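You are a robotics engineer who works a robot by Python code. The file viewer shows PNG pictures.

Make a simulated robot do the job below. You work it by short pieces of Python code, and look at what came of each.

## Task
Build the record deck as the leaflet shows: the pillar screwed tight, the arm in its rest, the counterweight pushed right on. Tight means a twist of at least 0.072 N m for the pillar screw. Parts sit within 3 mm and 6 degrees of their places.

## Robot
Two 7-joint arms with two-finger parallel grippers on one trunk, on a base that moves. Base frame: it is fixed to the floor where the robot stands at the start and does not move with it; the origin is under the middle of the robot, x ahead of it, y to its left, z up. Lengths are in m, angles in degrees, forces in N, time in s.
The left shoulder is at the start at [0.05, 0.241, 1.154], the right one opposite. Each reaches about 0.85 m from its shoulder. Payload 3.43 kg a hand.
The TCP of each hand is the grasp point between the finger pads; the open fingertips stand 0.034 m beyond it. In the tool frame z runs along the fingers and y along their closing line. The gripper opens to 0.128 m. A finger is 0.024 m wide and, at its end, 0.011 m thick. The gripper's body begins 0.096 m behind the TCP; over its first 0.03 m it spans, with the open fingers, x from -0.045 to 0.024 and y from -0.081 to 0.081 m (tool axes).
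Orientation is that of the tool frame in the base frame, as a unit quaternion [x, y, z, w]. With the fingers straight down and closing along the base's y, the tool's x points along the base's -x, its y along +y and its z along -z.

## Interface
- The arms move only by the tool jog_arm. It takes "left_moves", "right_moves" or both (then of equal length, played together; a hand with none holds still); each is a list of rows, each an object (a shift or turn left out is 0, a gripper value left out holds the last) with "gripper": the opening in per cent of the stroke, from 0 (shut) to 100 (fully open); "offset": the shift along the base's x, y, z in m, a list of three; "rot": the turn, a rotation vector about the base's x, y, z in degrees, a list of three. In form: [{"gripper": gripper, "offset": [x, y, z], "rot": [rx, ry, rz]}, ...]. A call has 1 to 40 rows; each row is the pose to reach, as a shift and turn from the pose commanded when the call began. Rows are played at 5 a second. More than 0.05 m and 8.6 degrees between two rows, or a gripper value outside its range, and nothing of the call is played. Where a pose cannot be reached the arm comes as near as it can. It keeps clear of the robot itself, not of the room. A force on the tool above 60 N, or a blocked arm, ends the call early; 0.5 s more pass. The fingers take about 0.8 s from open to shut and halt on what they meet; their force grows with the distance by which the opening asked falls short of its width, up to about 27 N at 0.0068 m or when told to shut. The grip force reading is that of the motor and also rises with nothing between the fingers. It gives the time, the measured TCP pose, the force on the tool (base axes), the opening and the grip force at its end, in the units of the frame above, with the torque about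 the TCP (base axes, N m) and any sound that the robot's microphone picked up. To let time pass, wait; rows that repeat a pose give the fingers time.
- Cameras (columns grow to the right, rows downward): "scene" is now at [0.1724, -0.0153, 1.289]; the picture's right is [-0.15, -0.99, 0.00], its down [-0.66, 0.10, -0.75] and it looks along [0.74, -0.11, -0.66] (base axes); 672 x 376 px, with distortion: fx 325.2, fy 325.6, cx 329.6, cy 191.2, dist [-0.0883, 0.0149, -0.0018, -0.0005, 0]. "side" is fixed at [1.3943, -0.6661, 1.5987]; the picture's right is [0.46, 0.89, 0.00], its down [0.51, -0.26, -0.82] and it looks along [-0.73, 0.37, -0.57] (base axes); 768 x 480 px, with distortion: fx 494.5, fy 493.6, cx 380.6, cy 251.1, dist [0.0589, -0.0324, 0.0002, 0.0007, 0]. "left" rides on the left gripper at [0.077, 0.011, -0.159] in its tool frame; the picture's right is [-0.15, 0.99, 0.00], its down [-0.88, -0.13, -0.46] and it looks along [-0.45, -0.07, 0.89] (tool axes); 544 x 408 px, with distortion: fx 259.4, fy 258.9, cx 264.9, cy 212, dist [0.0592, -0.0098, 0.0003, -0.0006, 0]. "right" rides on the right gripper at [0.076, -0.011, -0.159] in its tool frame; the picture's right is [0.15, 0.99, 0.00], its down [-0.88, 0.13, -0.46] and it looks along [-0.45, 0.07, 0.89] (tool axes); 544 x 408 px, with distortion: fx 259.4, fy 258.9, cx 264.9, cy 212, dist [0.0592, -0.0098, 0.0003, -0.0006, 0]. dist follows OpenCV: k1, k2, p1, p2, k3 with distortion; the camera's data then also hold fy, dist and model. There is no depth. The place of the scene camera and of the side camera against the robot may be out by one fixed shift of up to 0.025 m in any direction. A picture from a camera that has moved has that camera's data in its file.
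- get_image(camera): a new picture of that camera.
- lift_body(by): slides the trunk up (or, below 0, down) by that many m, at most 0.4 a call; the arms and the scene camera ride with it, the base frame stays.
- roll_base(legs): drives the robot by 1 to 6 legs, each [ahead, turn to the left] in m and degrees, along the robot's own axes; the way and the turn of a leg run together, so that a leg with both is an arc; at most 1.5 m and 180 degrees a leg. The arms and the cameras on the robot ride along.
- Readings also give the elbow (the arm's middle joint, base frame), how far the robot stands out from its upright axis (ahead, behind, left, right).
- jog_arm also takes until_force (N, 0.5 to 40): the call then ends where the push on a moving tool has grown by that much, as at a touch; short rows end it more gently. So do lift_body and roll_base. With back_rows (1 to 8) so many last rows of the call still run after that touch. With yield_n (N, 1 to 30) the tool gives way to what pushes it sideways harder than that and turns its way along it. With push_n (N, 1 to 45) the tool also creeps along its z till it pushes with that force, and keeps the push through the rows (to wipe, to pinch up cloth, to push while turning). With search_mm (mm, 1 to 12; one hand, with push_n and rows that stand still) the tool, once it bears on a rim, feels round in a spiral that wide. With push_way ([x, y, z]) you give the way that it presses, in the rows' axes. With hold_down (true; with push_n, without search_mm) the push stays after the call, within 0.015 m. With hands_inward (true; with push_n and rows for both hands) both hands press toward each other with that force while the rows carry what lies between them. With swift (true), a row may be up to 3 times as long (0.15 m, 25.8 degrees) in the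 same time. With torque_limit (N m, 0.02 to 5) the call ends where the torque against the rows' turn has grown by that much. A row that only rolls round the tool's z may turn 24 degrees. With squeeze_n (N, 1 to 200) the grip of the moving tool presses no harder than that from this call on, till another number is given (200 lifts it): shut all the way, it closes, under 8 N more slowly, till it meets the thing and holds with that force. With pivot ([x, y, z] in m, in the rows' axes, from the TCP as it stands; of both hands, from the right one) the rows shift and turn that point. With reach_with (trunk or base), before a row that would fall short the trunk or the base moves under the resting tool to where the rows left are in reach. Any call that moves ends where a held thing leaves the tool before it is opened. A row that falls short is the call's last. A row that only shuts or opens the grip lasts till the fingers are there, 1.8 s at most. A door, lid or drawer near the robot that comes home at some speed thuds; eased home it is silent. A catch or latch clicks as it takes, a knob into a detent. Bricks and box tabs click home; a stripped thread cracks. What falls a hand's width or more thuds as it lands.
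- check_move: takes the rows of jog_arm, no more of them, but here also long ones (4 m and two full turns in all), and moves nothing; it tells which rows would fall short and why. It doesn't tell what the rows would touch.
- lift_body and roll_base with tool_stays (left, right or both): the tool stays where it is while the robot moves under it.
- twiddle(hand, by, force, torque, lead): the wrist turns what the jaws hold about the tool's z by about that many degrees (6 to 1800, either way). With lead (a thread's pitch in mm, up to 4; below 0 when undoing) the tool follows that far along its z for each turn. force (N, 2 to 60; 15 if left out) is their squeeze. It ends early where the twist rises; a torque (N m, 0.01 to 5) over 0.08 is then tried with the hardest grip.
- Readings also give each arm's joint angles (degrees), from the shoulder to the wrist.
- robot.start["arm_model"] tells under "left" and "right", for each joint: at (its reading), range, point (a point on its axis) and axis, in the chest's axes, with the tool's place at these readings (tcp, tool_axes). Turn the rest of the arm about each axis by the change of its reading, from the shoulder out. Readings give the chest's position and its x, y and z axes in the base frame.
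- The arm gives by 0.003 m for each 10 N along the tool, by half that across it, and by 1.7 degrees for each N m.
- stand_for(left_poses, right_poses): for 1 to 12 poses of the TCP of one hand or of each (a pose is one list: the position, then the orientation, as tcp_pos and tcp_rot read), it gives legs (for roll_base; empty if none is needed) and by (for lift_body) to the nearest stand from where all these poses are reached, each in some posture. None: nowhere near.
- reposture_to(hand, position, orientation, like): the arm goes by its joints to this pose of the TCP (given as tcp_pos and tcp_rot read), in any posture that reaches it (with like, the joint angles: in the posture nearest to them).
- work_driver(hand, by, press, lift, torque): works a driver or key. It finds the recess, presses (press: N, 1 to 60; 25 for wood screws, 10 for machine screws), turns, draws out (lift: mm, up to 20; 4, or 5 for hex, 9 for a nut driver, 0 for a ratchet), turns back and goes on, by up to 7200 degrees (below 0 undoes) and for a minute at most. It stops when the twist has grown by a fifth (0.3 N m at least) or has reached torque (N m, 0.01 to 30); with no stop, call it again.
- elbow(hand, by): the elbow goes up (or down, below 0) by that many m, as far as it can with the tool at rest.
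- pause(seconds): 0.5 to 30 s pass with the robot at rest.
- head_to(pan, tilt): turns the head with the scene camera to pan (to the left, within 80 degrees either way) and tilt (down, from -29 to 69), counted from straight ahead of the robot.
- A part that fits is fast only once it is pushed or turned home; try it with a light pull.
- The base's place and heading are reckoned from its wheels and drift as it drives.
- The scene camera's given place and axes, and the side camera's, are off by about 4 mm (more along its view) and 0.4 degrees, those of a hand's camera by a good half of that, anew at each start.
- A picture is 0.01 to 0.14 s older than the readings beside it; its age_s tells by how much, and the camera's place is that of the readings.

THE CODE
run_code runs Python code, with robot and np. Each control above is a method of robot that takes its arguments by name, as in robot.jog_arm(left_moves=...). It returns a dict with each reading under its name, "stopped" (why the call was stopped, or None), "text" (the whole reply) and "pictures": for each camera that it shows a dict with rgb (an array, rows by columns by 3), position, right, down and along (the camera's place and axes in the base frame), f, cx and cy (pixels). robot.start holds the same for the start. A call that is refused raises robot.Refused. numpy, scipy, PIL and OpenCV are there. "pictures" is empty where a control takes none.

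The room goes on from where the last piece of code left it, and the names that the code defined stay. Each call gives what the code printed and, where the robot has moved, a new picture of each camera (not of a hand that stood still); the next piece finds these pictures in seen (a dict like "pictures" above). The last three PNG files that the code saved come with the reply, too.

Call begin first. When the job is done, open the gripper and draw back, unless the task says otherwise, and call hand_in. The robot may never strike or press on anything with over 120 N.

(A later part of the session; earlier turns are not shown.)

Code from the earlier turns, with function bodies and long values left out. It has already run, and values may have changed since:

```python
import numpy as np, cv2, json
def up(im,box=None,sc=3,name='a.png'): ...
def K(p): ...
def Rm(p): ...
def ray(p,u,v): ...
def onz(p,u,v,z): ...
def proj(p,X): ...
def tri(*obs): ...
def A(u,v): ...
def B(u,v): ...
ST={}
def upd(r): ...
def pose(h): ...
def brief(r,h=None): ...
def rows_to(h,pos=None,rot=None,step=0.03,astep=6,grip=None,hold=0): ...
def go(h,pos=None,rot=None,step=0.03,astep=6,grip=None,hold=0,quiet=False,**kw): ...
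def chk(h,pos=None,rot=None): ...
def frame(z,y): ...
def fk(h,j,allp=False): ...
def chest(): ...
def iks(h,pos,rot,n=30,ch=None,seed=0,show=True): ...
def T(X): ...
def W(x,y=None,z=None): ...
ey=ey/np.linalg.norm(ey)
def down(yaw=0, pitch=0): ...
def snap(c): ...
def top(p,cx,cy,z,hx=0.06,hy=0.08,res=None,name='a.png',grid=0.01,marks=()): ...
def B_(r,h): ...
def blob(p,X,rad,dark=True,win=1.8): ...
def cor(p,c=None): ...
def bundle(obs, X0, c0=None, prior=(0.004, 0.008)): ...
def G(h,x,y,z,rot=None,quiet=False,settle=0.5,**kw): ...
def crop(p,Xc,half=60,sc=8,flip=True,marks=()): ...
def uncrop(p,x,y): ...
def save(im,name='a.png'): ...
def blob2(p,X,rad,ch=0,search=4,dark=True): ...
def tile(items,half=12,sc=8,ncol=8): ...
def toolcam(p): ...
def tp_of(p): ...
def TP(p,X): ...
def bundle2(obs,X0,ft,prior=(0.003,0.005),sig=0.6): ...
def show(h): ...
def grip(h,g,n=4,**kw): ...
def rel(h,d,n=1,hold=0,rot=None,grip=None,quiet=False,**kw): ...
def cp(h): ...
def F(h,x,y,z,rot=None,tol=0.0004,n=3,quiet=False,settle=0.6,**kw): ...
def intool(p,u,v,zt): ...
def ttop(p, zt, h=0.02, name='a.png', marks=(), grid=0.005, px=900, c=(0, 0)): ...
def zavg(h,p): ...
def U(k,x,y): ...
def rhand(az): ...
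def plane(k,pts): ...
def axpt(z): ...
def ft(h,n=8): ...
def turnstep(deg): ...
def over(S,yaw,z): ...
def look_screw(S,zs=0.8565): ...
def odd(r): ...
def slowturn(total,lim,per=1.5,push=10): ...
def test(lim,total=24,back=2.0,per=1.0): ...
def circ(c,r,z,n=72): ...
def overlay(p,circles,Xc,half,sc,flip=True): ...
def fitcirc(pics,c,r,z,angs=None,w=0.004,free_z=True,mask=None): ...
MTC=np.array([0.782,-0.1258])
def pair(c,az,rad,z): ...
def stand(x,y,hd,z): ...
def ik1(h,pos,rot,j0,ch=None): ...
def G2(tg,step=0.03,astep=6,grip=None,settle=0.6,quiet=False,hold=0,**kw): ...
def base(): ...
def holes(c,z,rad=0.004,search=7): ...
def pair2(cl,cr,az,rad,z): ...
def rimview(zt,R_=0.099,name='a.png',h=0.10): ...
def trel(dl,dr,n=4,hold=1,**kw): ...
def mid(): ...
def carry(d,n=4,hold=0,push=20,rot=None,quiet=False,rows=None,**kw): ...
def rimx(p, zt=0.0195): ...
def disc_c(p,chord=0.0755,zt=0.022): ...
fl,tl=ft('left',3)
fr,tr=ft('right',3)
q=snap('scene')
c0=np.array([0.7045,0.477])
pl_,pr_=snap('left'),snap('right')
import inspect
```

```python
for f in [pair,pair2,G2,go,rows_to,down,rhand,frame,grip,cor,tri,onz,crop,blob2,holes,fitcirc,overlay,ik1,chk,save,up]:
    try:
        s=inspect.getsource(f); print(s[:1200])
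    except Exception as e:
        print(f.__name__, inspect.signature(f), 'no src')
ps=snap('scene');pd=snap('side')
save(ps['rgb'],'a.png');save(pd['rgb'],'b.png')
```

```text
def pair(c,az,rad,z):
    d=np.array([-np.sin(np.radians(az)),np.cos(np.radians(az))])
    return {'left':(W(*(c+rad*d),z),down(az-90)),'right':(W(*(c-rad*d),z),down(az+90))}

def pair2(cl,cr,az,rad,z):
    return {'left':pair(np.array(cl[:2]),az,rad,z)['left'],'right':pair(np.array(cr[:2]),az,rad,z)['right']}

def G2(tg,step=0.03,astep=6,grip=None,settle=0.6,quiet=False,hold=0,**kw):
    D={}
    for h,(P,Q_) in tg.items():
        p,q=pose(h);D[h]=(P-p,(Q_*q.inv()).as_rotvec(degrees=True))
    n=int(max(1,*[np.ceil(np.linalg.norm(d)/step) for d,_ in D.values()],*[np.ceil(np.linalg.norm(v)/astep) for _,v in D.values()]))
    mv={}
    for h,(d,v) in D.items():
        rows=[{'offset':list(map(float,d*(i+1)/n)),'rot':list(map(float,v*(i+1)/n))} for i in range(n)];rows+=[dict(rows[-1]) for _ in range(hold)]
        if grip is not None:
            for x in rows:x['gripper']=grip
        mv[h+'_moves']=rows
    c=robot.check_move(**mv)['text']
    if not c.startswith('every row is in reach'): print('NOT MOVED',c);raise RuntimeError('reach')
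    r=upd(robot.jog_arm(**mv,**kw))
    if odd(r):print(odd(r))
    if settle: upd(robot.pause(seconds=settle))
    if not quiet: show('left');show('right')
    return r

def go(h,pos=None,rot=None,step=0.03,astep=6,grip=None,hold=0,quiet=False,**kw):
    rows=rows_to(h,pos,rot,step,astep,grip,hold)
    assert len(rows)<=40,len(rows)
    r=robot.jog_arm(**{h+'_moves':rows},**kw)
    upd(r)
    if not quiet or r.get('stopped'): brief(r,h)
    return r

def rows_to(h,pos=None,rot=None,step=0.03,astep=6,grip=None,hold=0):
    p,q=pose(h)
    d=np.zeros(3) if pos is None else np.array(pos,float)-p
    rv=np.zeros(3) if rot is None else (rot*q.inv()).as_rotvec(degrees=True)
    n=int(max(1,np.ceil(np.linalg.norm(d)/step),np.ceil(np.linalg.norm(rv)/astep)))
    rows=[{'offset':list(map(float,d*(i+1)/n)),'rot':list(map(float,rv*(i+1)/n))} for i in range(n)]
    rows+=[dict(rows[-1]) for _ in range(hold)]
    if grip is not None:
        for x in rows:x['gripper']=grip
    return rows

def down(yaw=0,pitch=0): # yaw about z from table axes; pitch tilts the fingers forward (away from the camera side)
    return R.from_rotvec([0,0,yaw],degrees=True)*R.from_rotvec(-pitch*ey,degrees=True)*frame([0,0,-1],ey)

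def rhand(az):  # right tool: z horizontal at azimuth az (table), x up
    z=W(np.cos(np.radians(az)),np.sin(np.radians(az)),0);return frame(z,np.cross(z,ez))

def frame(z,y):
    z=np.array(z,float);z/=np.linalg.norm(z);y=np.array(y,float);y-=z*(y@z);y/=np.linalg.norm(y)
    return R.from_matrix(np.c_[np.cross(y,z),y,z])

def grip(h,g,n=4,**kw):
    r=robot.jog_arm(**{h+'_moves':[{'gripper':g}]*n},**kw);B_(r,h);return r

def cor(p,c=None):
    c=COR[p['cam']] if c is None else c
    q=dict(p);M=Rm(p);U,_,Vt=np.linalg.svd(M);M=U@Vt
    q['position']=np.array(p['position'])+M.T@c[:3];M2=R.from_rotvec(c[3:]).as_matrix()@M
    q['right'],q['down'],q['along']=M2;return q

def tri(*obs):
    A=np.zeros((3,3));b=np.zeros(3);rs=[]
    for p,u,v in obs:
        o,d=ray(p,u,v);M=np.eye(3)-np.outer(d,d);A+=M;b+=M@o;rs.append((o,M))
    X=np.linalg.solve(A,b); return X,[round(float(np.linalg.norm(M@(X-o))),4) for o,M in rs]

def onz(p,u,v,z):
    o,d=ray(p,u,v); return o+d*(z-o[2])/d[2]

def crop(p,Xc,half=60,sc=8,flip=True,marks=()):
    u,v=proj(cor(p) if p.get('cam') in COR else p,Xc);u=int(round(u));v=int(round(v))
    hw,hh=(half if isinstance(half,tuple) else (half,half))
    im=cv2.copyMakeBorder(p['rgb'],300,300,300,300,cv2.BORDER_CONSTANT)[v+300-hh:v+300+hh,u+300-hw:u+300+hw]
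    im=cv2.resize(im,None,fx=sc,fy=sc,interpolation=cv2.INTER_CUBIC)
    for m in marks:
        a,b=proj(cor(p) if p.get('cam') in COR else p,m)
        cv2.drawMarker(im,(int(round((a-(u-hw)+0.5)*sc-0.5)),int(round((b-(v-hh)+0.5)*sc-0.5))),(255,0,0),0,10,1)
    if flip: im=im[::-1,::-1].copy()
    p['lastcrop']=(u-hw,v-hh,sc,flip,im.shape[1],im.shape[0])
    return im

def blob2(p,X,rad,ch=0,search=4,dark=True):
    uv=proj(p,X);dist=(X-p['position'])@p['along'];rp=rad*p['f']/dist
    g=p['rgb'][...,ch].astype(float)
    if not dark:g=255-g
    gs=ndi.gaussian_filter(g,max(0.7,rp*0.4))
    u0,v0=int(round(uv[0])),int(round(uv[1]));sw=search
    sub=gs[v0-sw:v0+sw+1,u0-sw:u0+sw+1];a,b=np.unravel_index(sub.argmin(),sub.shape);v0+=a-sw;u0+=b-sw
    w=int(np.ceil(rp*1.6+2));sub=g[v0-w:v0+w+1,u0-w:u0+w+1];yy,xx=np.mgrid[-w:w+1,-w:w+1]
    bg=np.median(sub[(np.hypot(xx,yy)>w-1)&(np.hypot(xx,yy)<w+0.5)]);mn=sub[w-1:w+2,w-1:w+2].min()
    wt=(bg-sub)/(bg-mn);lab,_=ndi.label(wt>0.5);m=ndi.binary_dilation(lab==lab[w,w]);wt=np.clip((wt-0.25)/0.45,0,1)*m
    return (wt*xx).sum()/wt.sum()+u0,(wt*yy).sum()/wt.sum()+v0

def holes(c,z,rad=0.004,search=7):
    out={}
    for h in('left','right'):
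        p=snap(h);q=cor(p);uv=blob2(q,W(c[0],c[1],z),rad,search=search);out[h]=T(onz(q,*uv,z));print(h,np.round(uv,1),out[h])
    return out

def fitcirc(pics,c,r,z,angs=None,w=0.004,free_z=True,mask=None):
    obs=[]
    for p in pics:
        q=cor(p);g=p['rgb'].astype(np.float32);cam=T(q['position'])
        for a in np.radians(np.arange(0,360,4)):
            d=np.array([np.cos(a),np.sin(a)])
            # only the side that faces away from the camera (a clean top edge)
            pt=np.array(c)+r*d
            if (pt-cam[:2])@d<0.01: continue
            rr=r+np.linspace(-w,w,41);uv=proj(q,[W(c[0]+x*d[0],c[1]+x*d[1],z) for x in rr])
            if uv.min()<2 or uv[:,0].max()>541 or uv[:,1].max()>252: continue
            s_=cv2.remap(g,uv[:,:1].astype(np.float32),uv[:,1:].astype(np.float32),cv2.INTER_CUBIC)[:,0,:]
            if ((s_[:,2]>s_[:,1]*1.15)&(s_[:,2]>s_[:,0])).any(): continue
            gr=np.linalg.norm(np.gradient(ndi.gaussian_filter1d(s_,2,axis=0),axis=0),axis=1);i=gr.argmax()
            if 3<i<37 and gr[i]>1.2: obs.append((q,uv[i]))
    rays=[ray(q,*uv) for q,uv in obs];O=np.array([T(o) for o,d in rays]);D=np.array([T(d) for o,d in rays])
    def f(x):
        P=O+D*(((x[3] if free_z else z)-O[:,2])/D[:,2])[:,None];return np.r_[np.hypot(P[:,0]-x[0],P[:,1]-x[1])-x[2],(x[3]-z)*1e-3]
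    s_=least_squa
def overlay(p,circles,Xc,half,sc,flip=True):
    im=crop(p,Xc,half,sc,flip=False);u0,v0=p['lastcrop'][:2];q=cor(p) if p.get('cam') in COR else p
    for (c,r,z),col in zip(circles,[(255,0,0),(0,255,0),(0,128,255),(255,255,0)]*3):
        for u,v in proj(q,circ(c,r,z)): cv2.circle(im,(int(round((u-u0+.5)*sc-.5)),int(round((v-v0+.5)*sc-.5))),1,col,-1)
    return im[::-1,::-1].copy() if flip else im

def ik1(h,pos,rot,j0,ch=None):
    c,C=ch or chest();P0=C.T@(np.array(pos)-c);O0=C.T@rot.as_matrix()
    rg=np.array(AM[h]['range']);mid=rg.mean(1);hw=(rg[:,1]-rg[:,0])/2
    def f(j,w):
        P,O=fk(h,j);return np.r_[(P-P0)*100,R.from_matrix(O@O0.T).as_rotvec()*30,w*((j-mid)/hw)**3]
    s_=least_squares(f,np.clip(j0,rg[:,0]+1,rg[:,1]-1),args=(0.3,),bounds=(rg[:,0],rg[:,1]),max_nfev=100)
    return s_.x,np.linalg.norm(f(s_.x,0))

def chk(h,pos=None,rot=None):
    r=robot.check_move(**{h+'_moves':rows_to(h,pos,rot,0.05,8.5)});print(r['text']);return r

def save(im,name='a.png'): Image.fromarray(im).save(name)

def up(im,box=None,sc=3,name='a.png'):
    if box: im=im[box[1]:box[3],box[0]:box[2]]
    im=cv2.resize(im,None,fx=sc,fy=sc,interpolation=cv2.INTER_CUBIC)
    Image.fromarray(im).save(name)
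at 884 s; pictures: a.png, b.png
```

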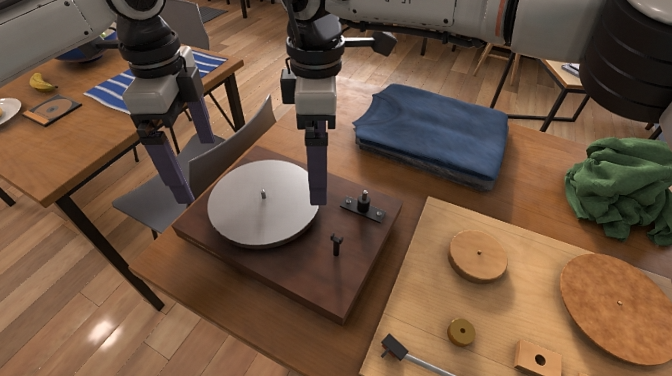

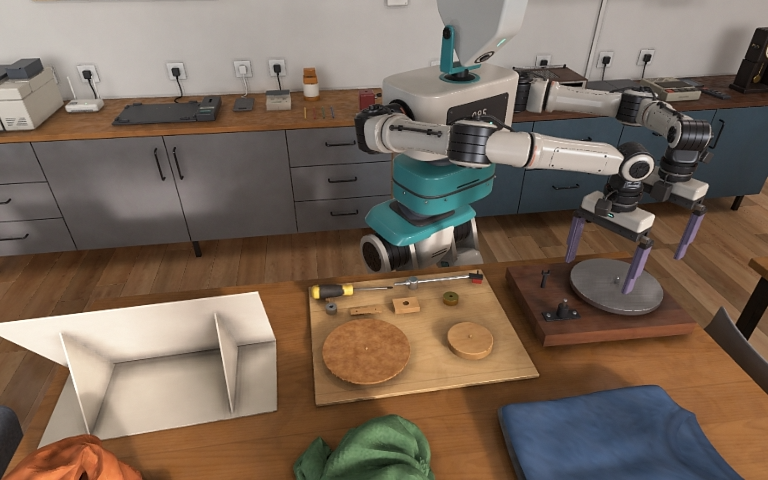

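```python
r=upd(robot.roll_base(legs=[[0,-52]]));print(odd(r),base());show('left');show('right')
print(MTC)
G2(pair(np.array(MTC),-27,0.095,0.95))
for h in('left','right'):print(h,np.round(ST[h+'_joints']) if h+'_joints' in ST else [k for k in ST if k.startswith(h)])
```

```text
[] (np.float64(0.26031204934786817), np.float64(0.14650736146799265), -25.539999999999996)
left t 886.9 T [0.835  0.096  0.9704] z [-0.0002 -0.0028 -1.    ] y [ 0.9067 -0.4218  0.001 ] F [0.  0.2 0.4] Tq [ 0.01 -0.05 -0.01] w 0.128 gf 0.0
right t 886.9 T [ 0.7509 -0.0832  0.9662] z [-0.0027  0.003  -1.    ] y [-0.9085  0.4178  0.0037] F [-0.1 -0.   0.5] Tq [-0.02  0.    0.  ] w 0.128 gf 0.1
[ 0.782  -0.1258]
left t 888.9 T [ 0.8255 -0.0412  0.9515] z [ 0.0015  0.0013 -1.    ] y [ 0.8914 -0.4532  0.0008] F [-0.1 -0.3 -0.2] Tq [-0.01  0.01 -0.01] w 0.128 gf 0.1
right t 888.9 T [ 0.7401 -0.2088  0.9481] z [-0.0074 -0.0036 -1.    ] y [-0.8893  0.4572  0.0049] F [-0.5  0.6  0.7] Tq [0.01 0.01 0.02] w 0.128 gf 0.1
left ['left_tcp_pos', 'left_tcp_rot', 'left_force', 'left_torque', 'left_grip_width', 'left_gripper_force', 'left_joint angles', 'left_elbow', "left joints allow a turn about the tool's z of", 'left_mean force', 'left_still pressing with']
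right ['right_tcp_pos', 'right_tcp_rot', 'right_force', 'right_torque', 'right_grip_width', 'right_gripper_force', 'right_joint angles', 'right_elbow', "right joints allow a turn about the tool's z of", 'right hand out of reach, approached as far as the arm can', 'right_mean force']
at 889 s; pictures: scene, right, left, side
```

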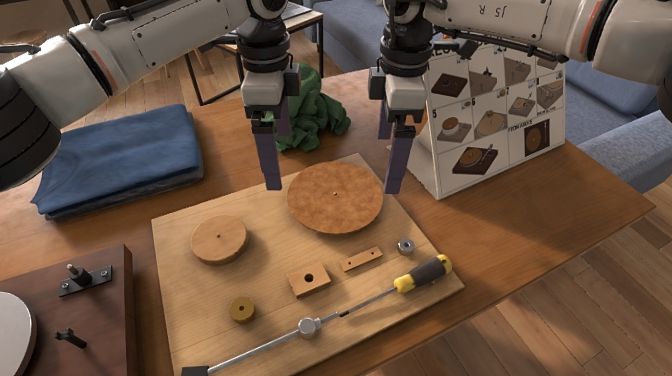

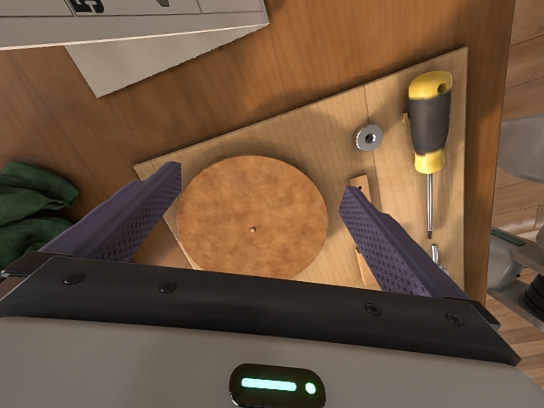

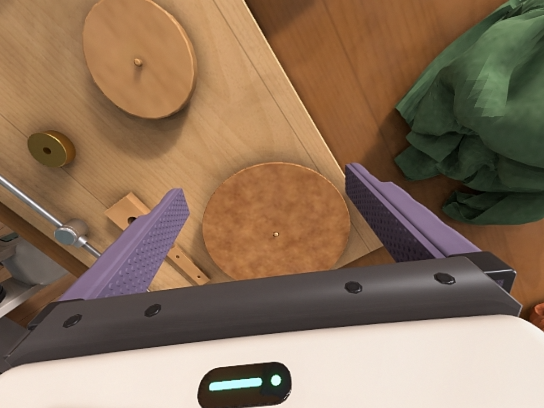

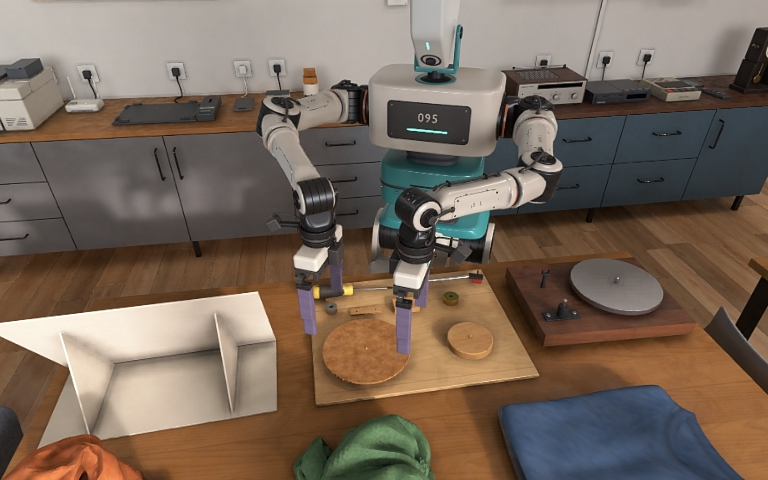

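```python
pl=snap('left');pr=snap('right')
a=top(cor(pl),0.782,-0.126,0.8285,0.11,0.11,res=0.22/800,name=None,grid=0.02)
b=top(cor(pr),0.782,-0.126,0.8285,0.11,0.11,res=0.22/800,name=None,grid=0.02)
save(np.hstack([a,b]),'a.png')
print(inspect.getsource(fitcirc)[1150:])
a=crop(pl,W(0.782,-0.126,0.8285),15,20,flip=False);b=crop(pr,W(0.782,-0.126,0.8285),15,20,flip=False);save(np.hstack([a,b]),'b.png')
```

```text
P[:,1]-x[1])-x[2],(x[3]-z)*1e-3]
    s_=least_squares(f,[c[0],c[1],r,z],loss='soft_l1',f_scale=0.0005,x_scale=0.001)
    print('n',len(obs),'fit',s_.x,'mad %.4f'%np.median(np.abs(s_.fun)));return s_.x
at 889 s; pictures: a.png, b.png
```

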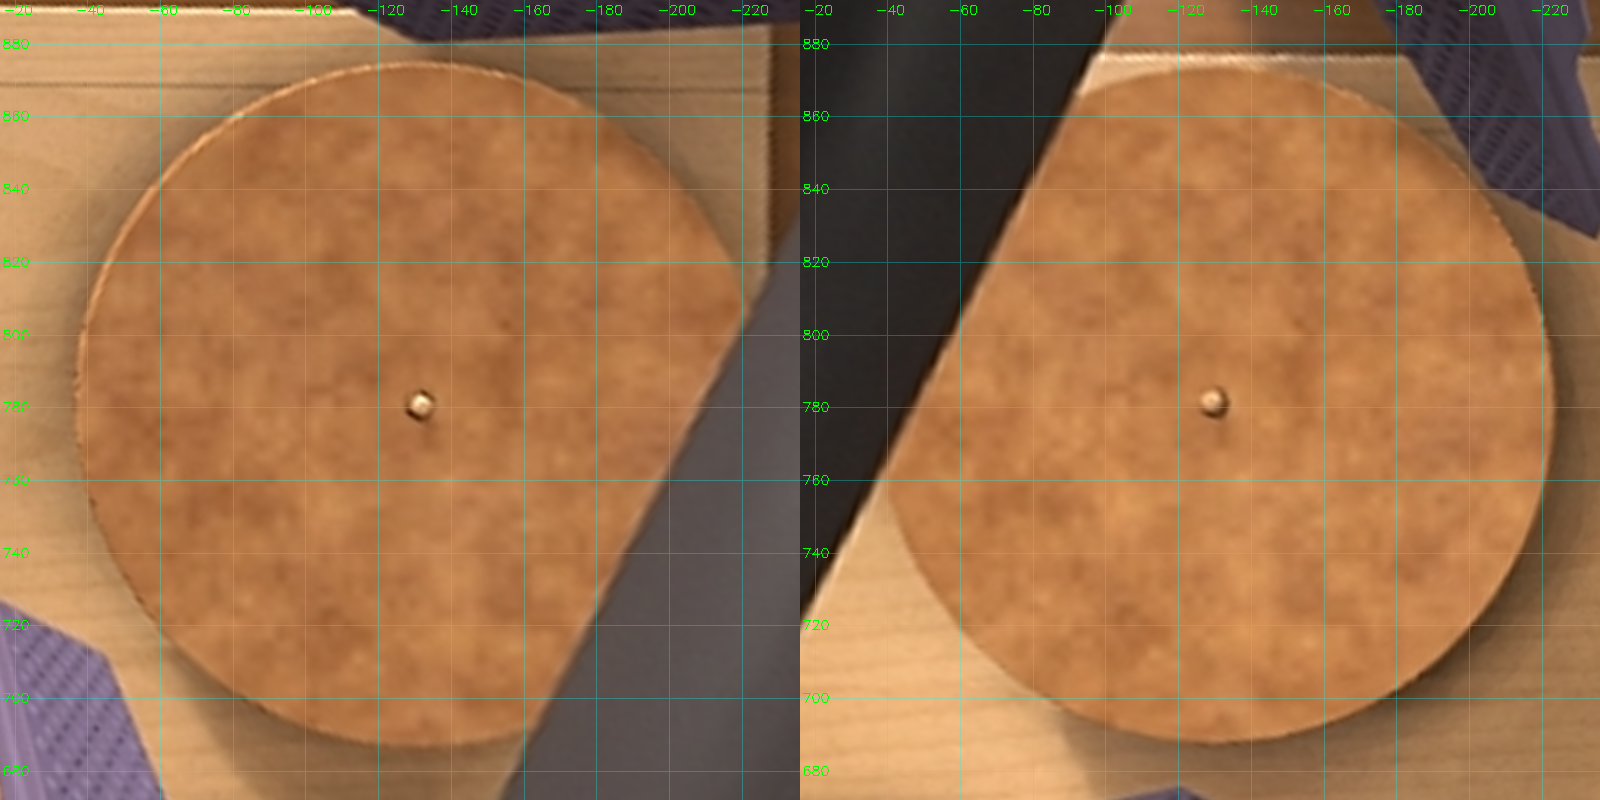

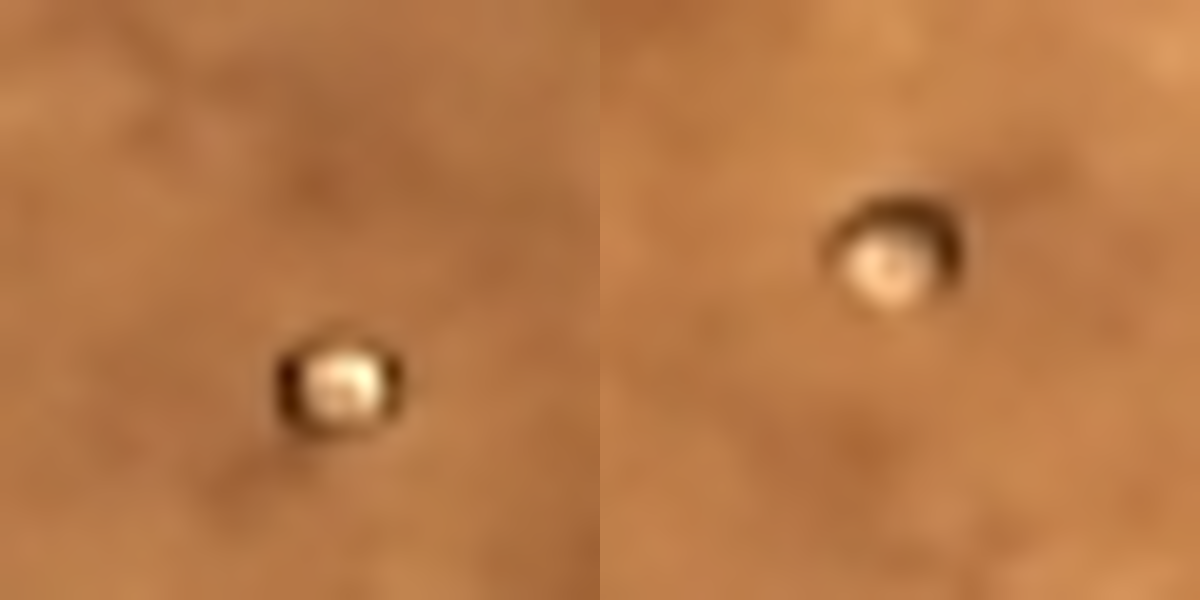

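```python
cl=np.array([0.7808,-0.1315]);cr=np.array([0.7812,-0.130])
def pair3(cl,cr,az,rad,zl,zr):
    return {'left':pair(np.array(cl[:2]),az,rad,zl)['left'],'right':pair(np.array(cr[:2]),az,rad,zr)['right']}
G2(pair3(cl,cr,-27,0.089,0.89,0.887),quiet=True)
G2(pair3(cl,cr,-27,0.089,0.859,0.856),step=0.008,until_force=4)
rimview(0.028,h=0.10)
```

```text
left t 892.8 T [ 0.8224 -0.051   0.8576] z [ 0.  0. -1.] y [ 0.8914 -0.4532  0.    ] F [ 0.4 -0.1 -0.6] Tq [ 0.02 -0.04 -0.01] w 0.128 gf 0.1
right t 892.8 T [ 0.7391 -0.2091  0.8556] z [ 0.0056 -0.0005 -1.    ] y [-0.8905  0.4549 -0.0052] F [ 0.   0.  -0.5] Tq [-0.01 -0.01 -0.03] w 0.128 gf 0.0
at 893 s; pictures: scene, right, left, side, a.png
```

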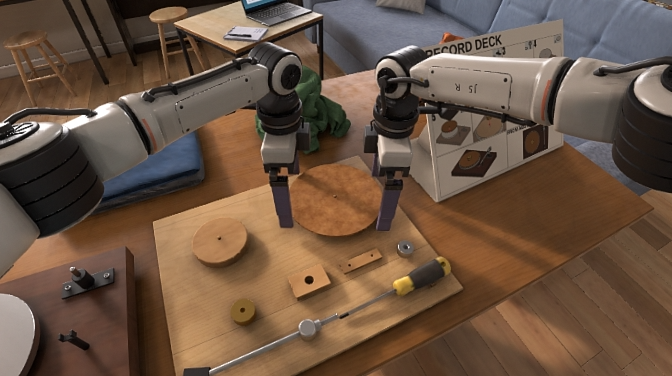

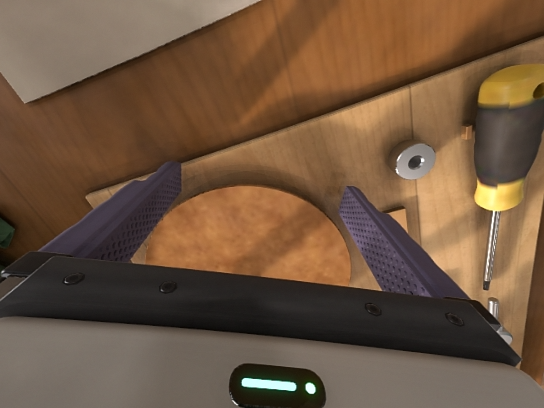

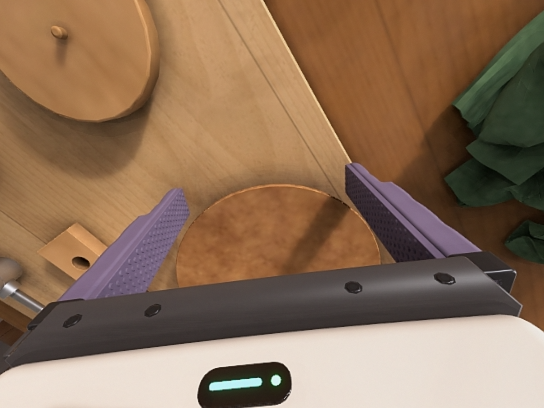

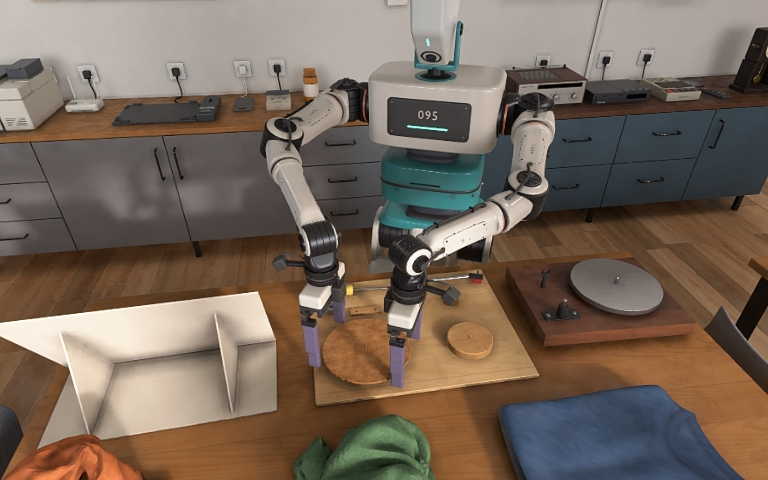

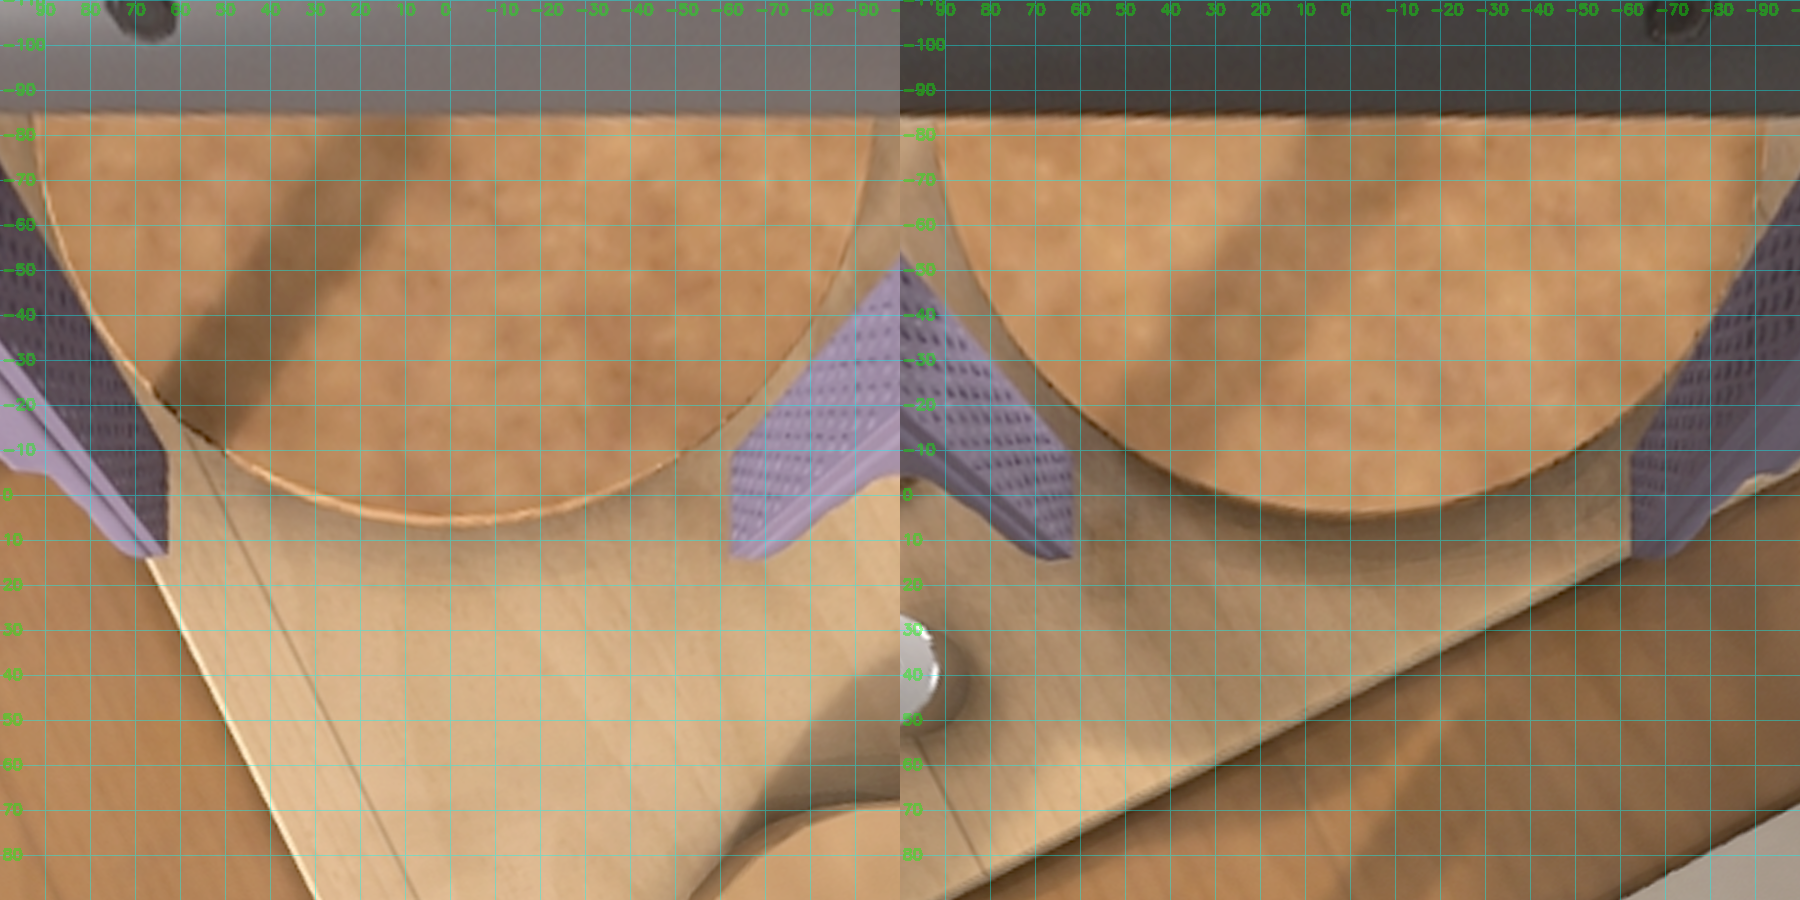

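```python
trel((-0.0072,-0.0007,0.001),(-0.0085,0,0.0025),n=5,hold=2,until_force=3)
rimview(0.0265,h=0.10)
```

```text
[]
left t 894.3 T [ 0.8184 -0.0572  0.8557] z [ 0.  0. -1.] y [ 0.8914 -0.4532  0.    ] F [ 0.3 -0.  -0.3] Tq [-0.02 -0.02  0.  ] w 0.128 gf 0.1
right t 894.3 T [ 0.7441 -0.2016  0.8526] z [ 0.0056 -0.0005 -1.    ] y [-0.8885  0.4589 -0.0052] F [-0.1  0.1  0.5] Tq [-0.06 -0.05 -0.02] w 0.128 gf 0.1
at 894 s; pictures: scene, right, left, side, a.png
```

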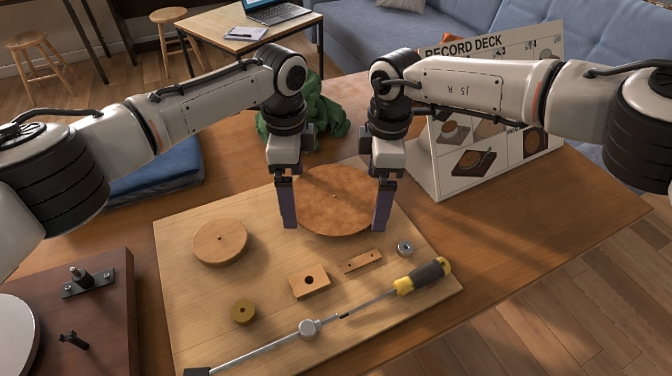

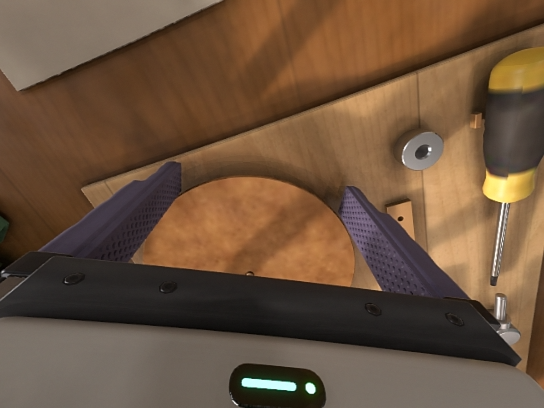

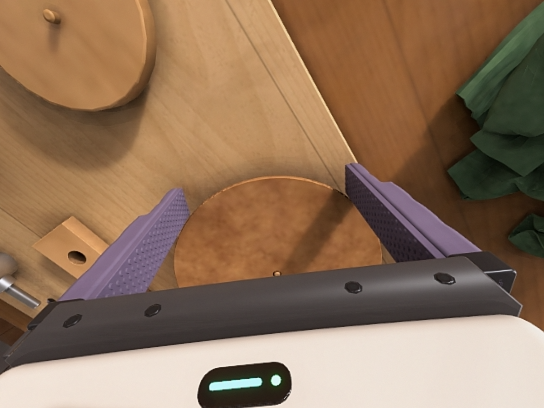

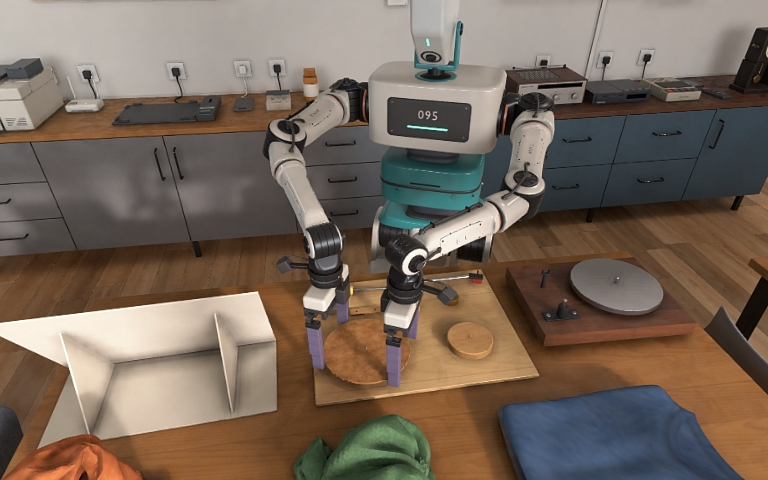

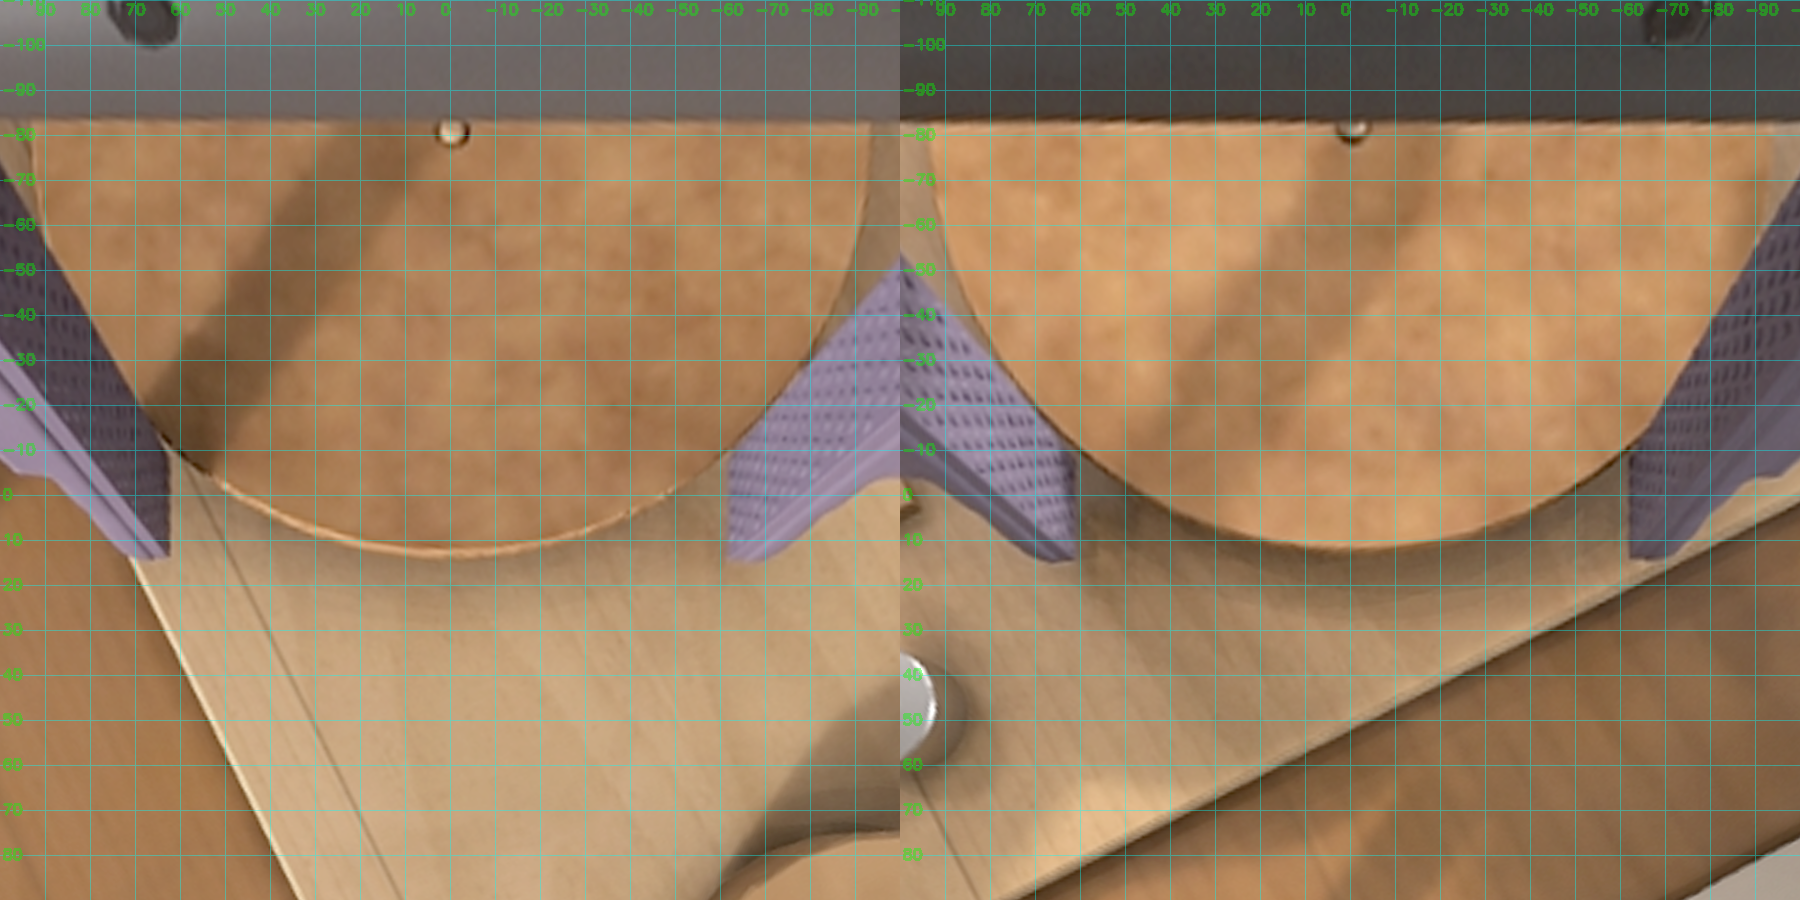

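```python
carry((0,0,0),n=5,push=8)
carry((0,0,0.015),n=8,hold=2,push=8)
rimview(0.0265,h=0.10)
```

```text
left t 895.5 T [ 0.8181 -0.0576  0.8553] z [ 0.0039  0.0139 -0.9999] y [ 0.8922 -0.4516 -0.0027] F [2.7 7.2 1.1] Tq [ 0.19 -0.07 -0.06] w 0.128 gf 0.0
right t 895.5 T [ 0.7454 -0.1996  0.8537] z [ 0.0004 -0.0128 -0.9999] y [-0.8894  0.4572 -0.0062] F [-4.4 -6.7  1.3] Tq [-0.19  0.1   0.06] w 0.128 gf 0.0
left t 897.9 T [ 0.8175 -0.0586  0.8699] z [ 0.0052  0.0123 -0.9999] y [ 0.8922 -0.4516 -0.0009] F [4.2 6.6 0.4] Tq [ 0.2  -0.08 -0.04] w 0.128 gf 0.2
right t 897.9 T [ 0.745  -0.2001  0.8682] z [ 0.0004 -0.0128 -0.9999] y [-0.8894  0.4572 -0.0062] F [-3.4 -5.7 -0.5] Tq [-0.19  0.07  0.08] w 0.128 gf 0.2
at 898 s; pictures: scene, right, left, side, a.png
```

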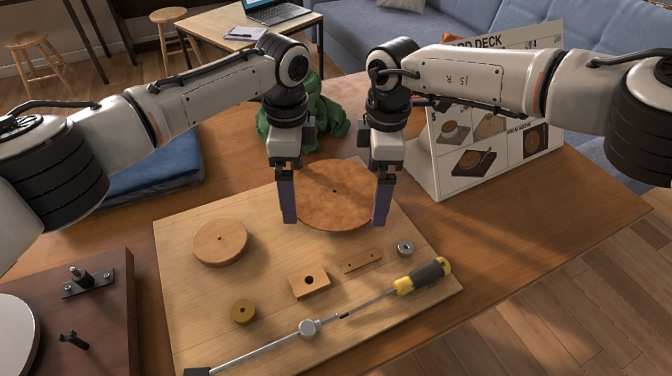

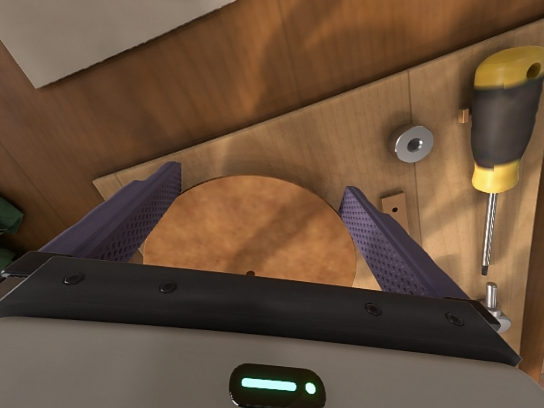

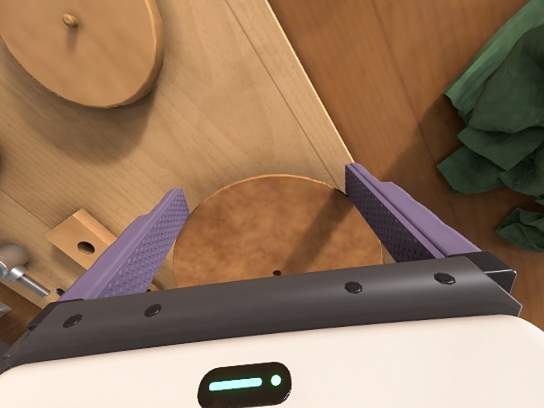

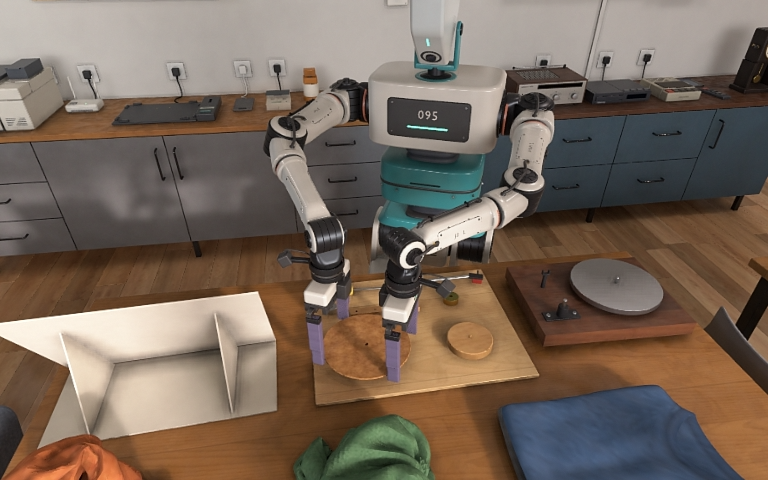

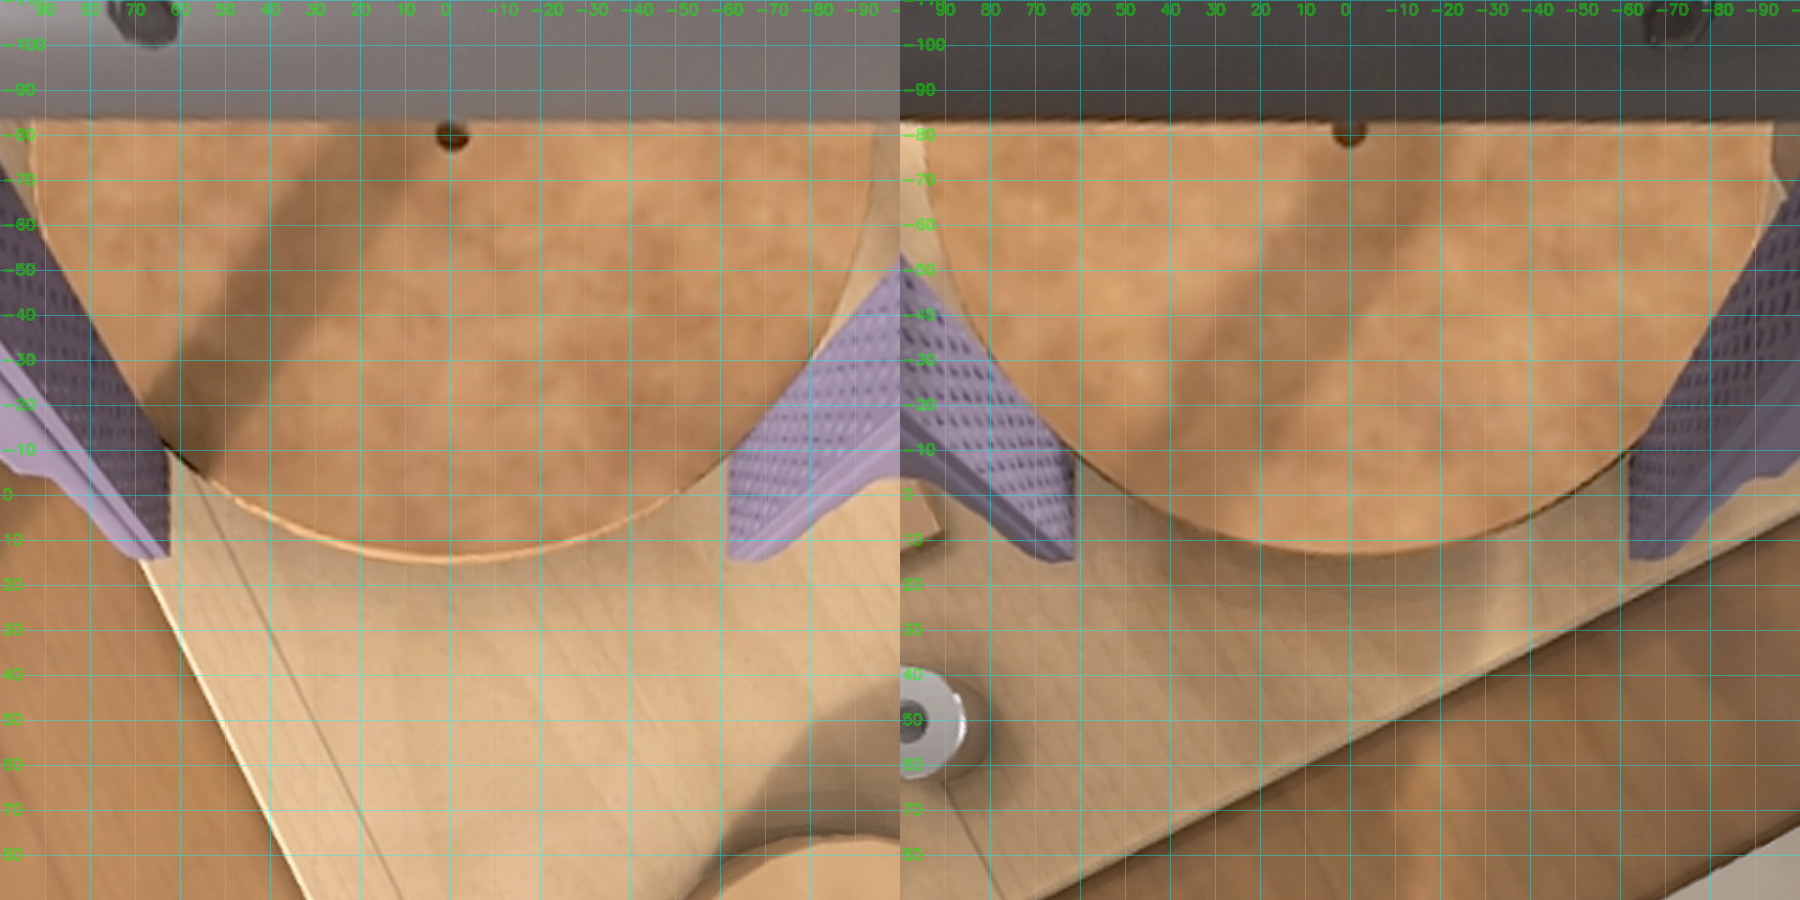

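```python
carry((0,0,0.04),n=8,push=8,quiet=True)
carry((-0.03,0.016,0.05),n=10,hold=1,push=8)
r=upd(robot.roll_base(legs=[[0,52]]));print(odd(r),base());show('left');show('right')
rimview(0.0265,h=0.10)
```

```text
left t 902.4 T [ 0.7877 -0.0431  0.9592] z [ 0.0052  0.0124 -0.9999] y [ 0.8934 -0.4493 -0.0009] F [4.  8.  0.2] Tq [ 0.2  -0.09 -0.05] w 0.128 gf 0.2
right t 902.4 T [ 0.7144 -0.1826  0.9564] z [ 0.0017 -0.0143 -0.9999] y [-0.8894  0.4572 -0.008 ] F [-4.3 -7.7  0. ] Tq [-0.24  0.09  0.03] w 0.128 gf 0.5
[] (np.float64(0.26173962838100506), np.float64(0.14958989583181537), 26.660000000000004)
left t 913.9 T [0.7335 0.4499 0.9595] z [-0.006   0.0113 -0.9999] y [ 0.9028  0.43   -0.0006] F [-3.8  7.4  0. ] Tq [ 0.19  0.06 -0.03] w 0.128 gf 0.1
right t 913.9 T [0.802  0.3058 0.9576] z [ 0.0094 -0.0085 -0.9999] y [-0.9064 -0.4224 -0.0049] F [ 3.7 -8.3  0.1] Tq [-0.24 -0.1   0.06] w 0.128 gf 0.4
at 914 s; pictures: scene, right, left, side, a.png
```

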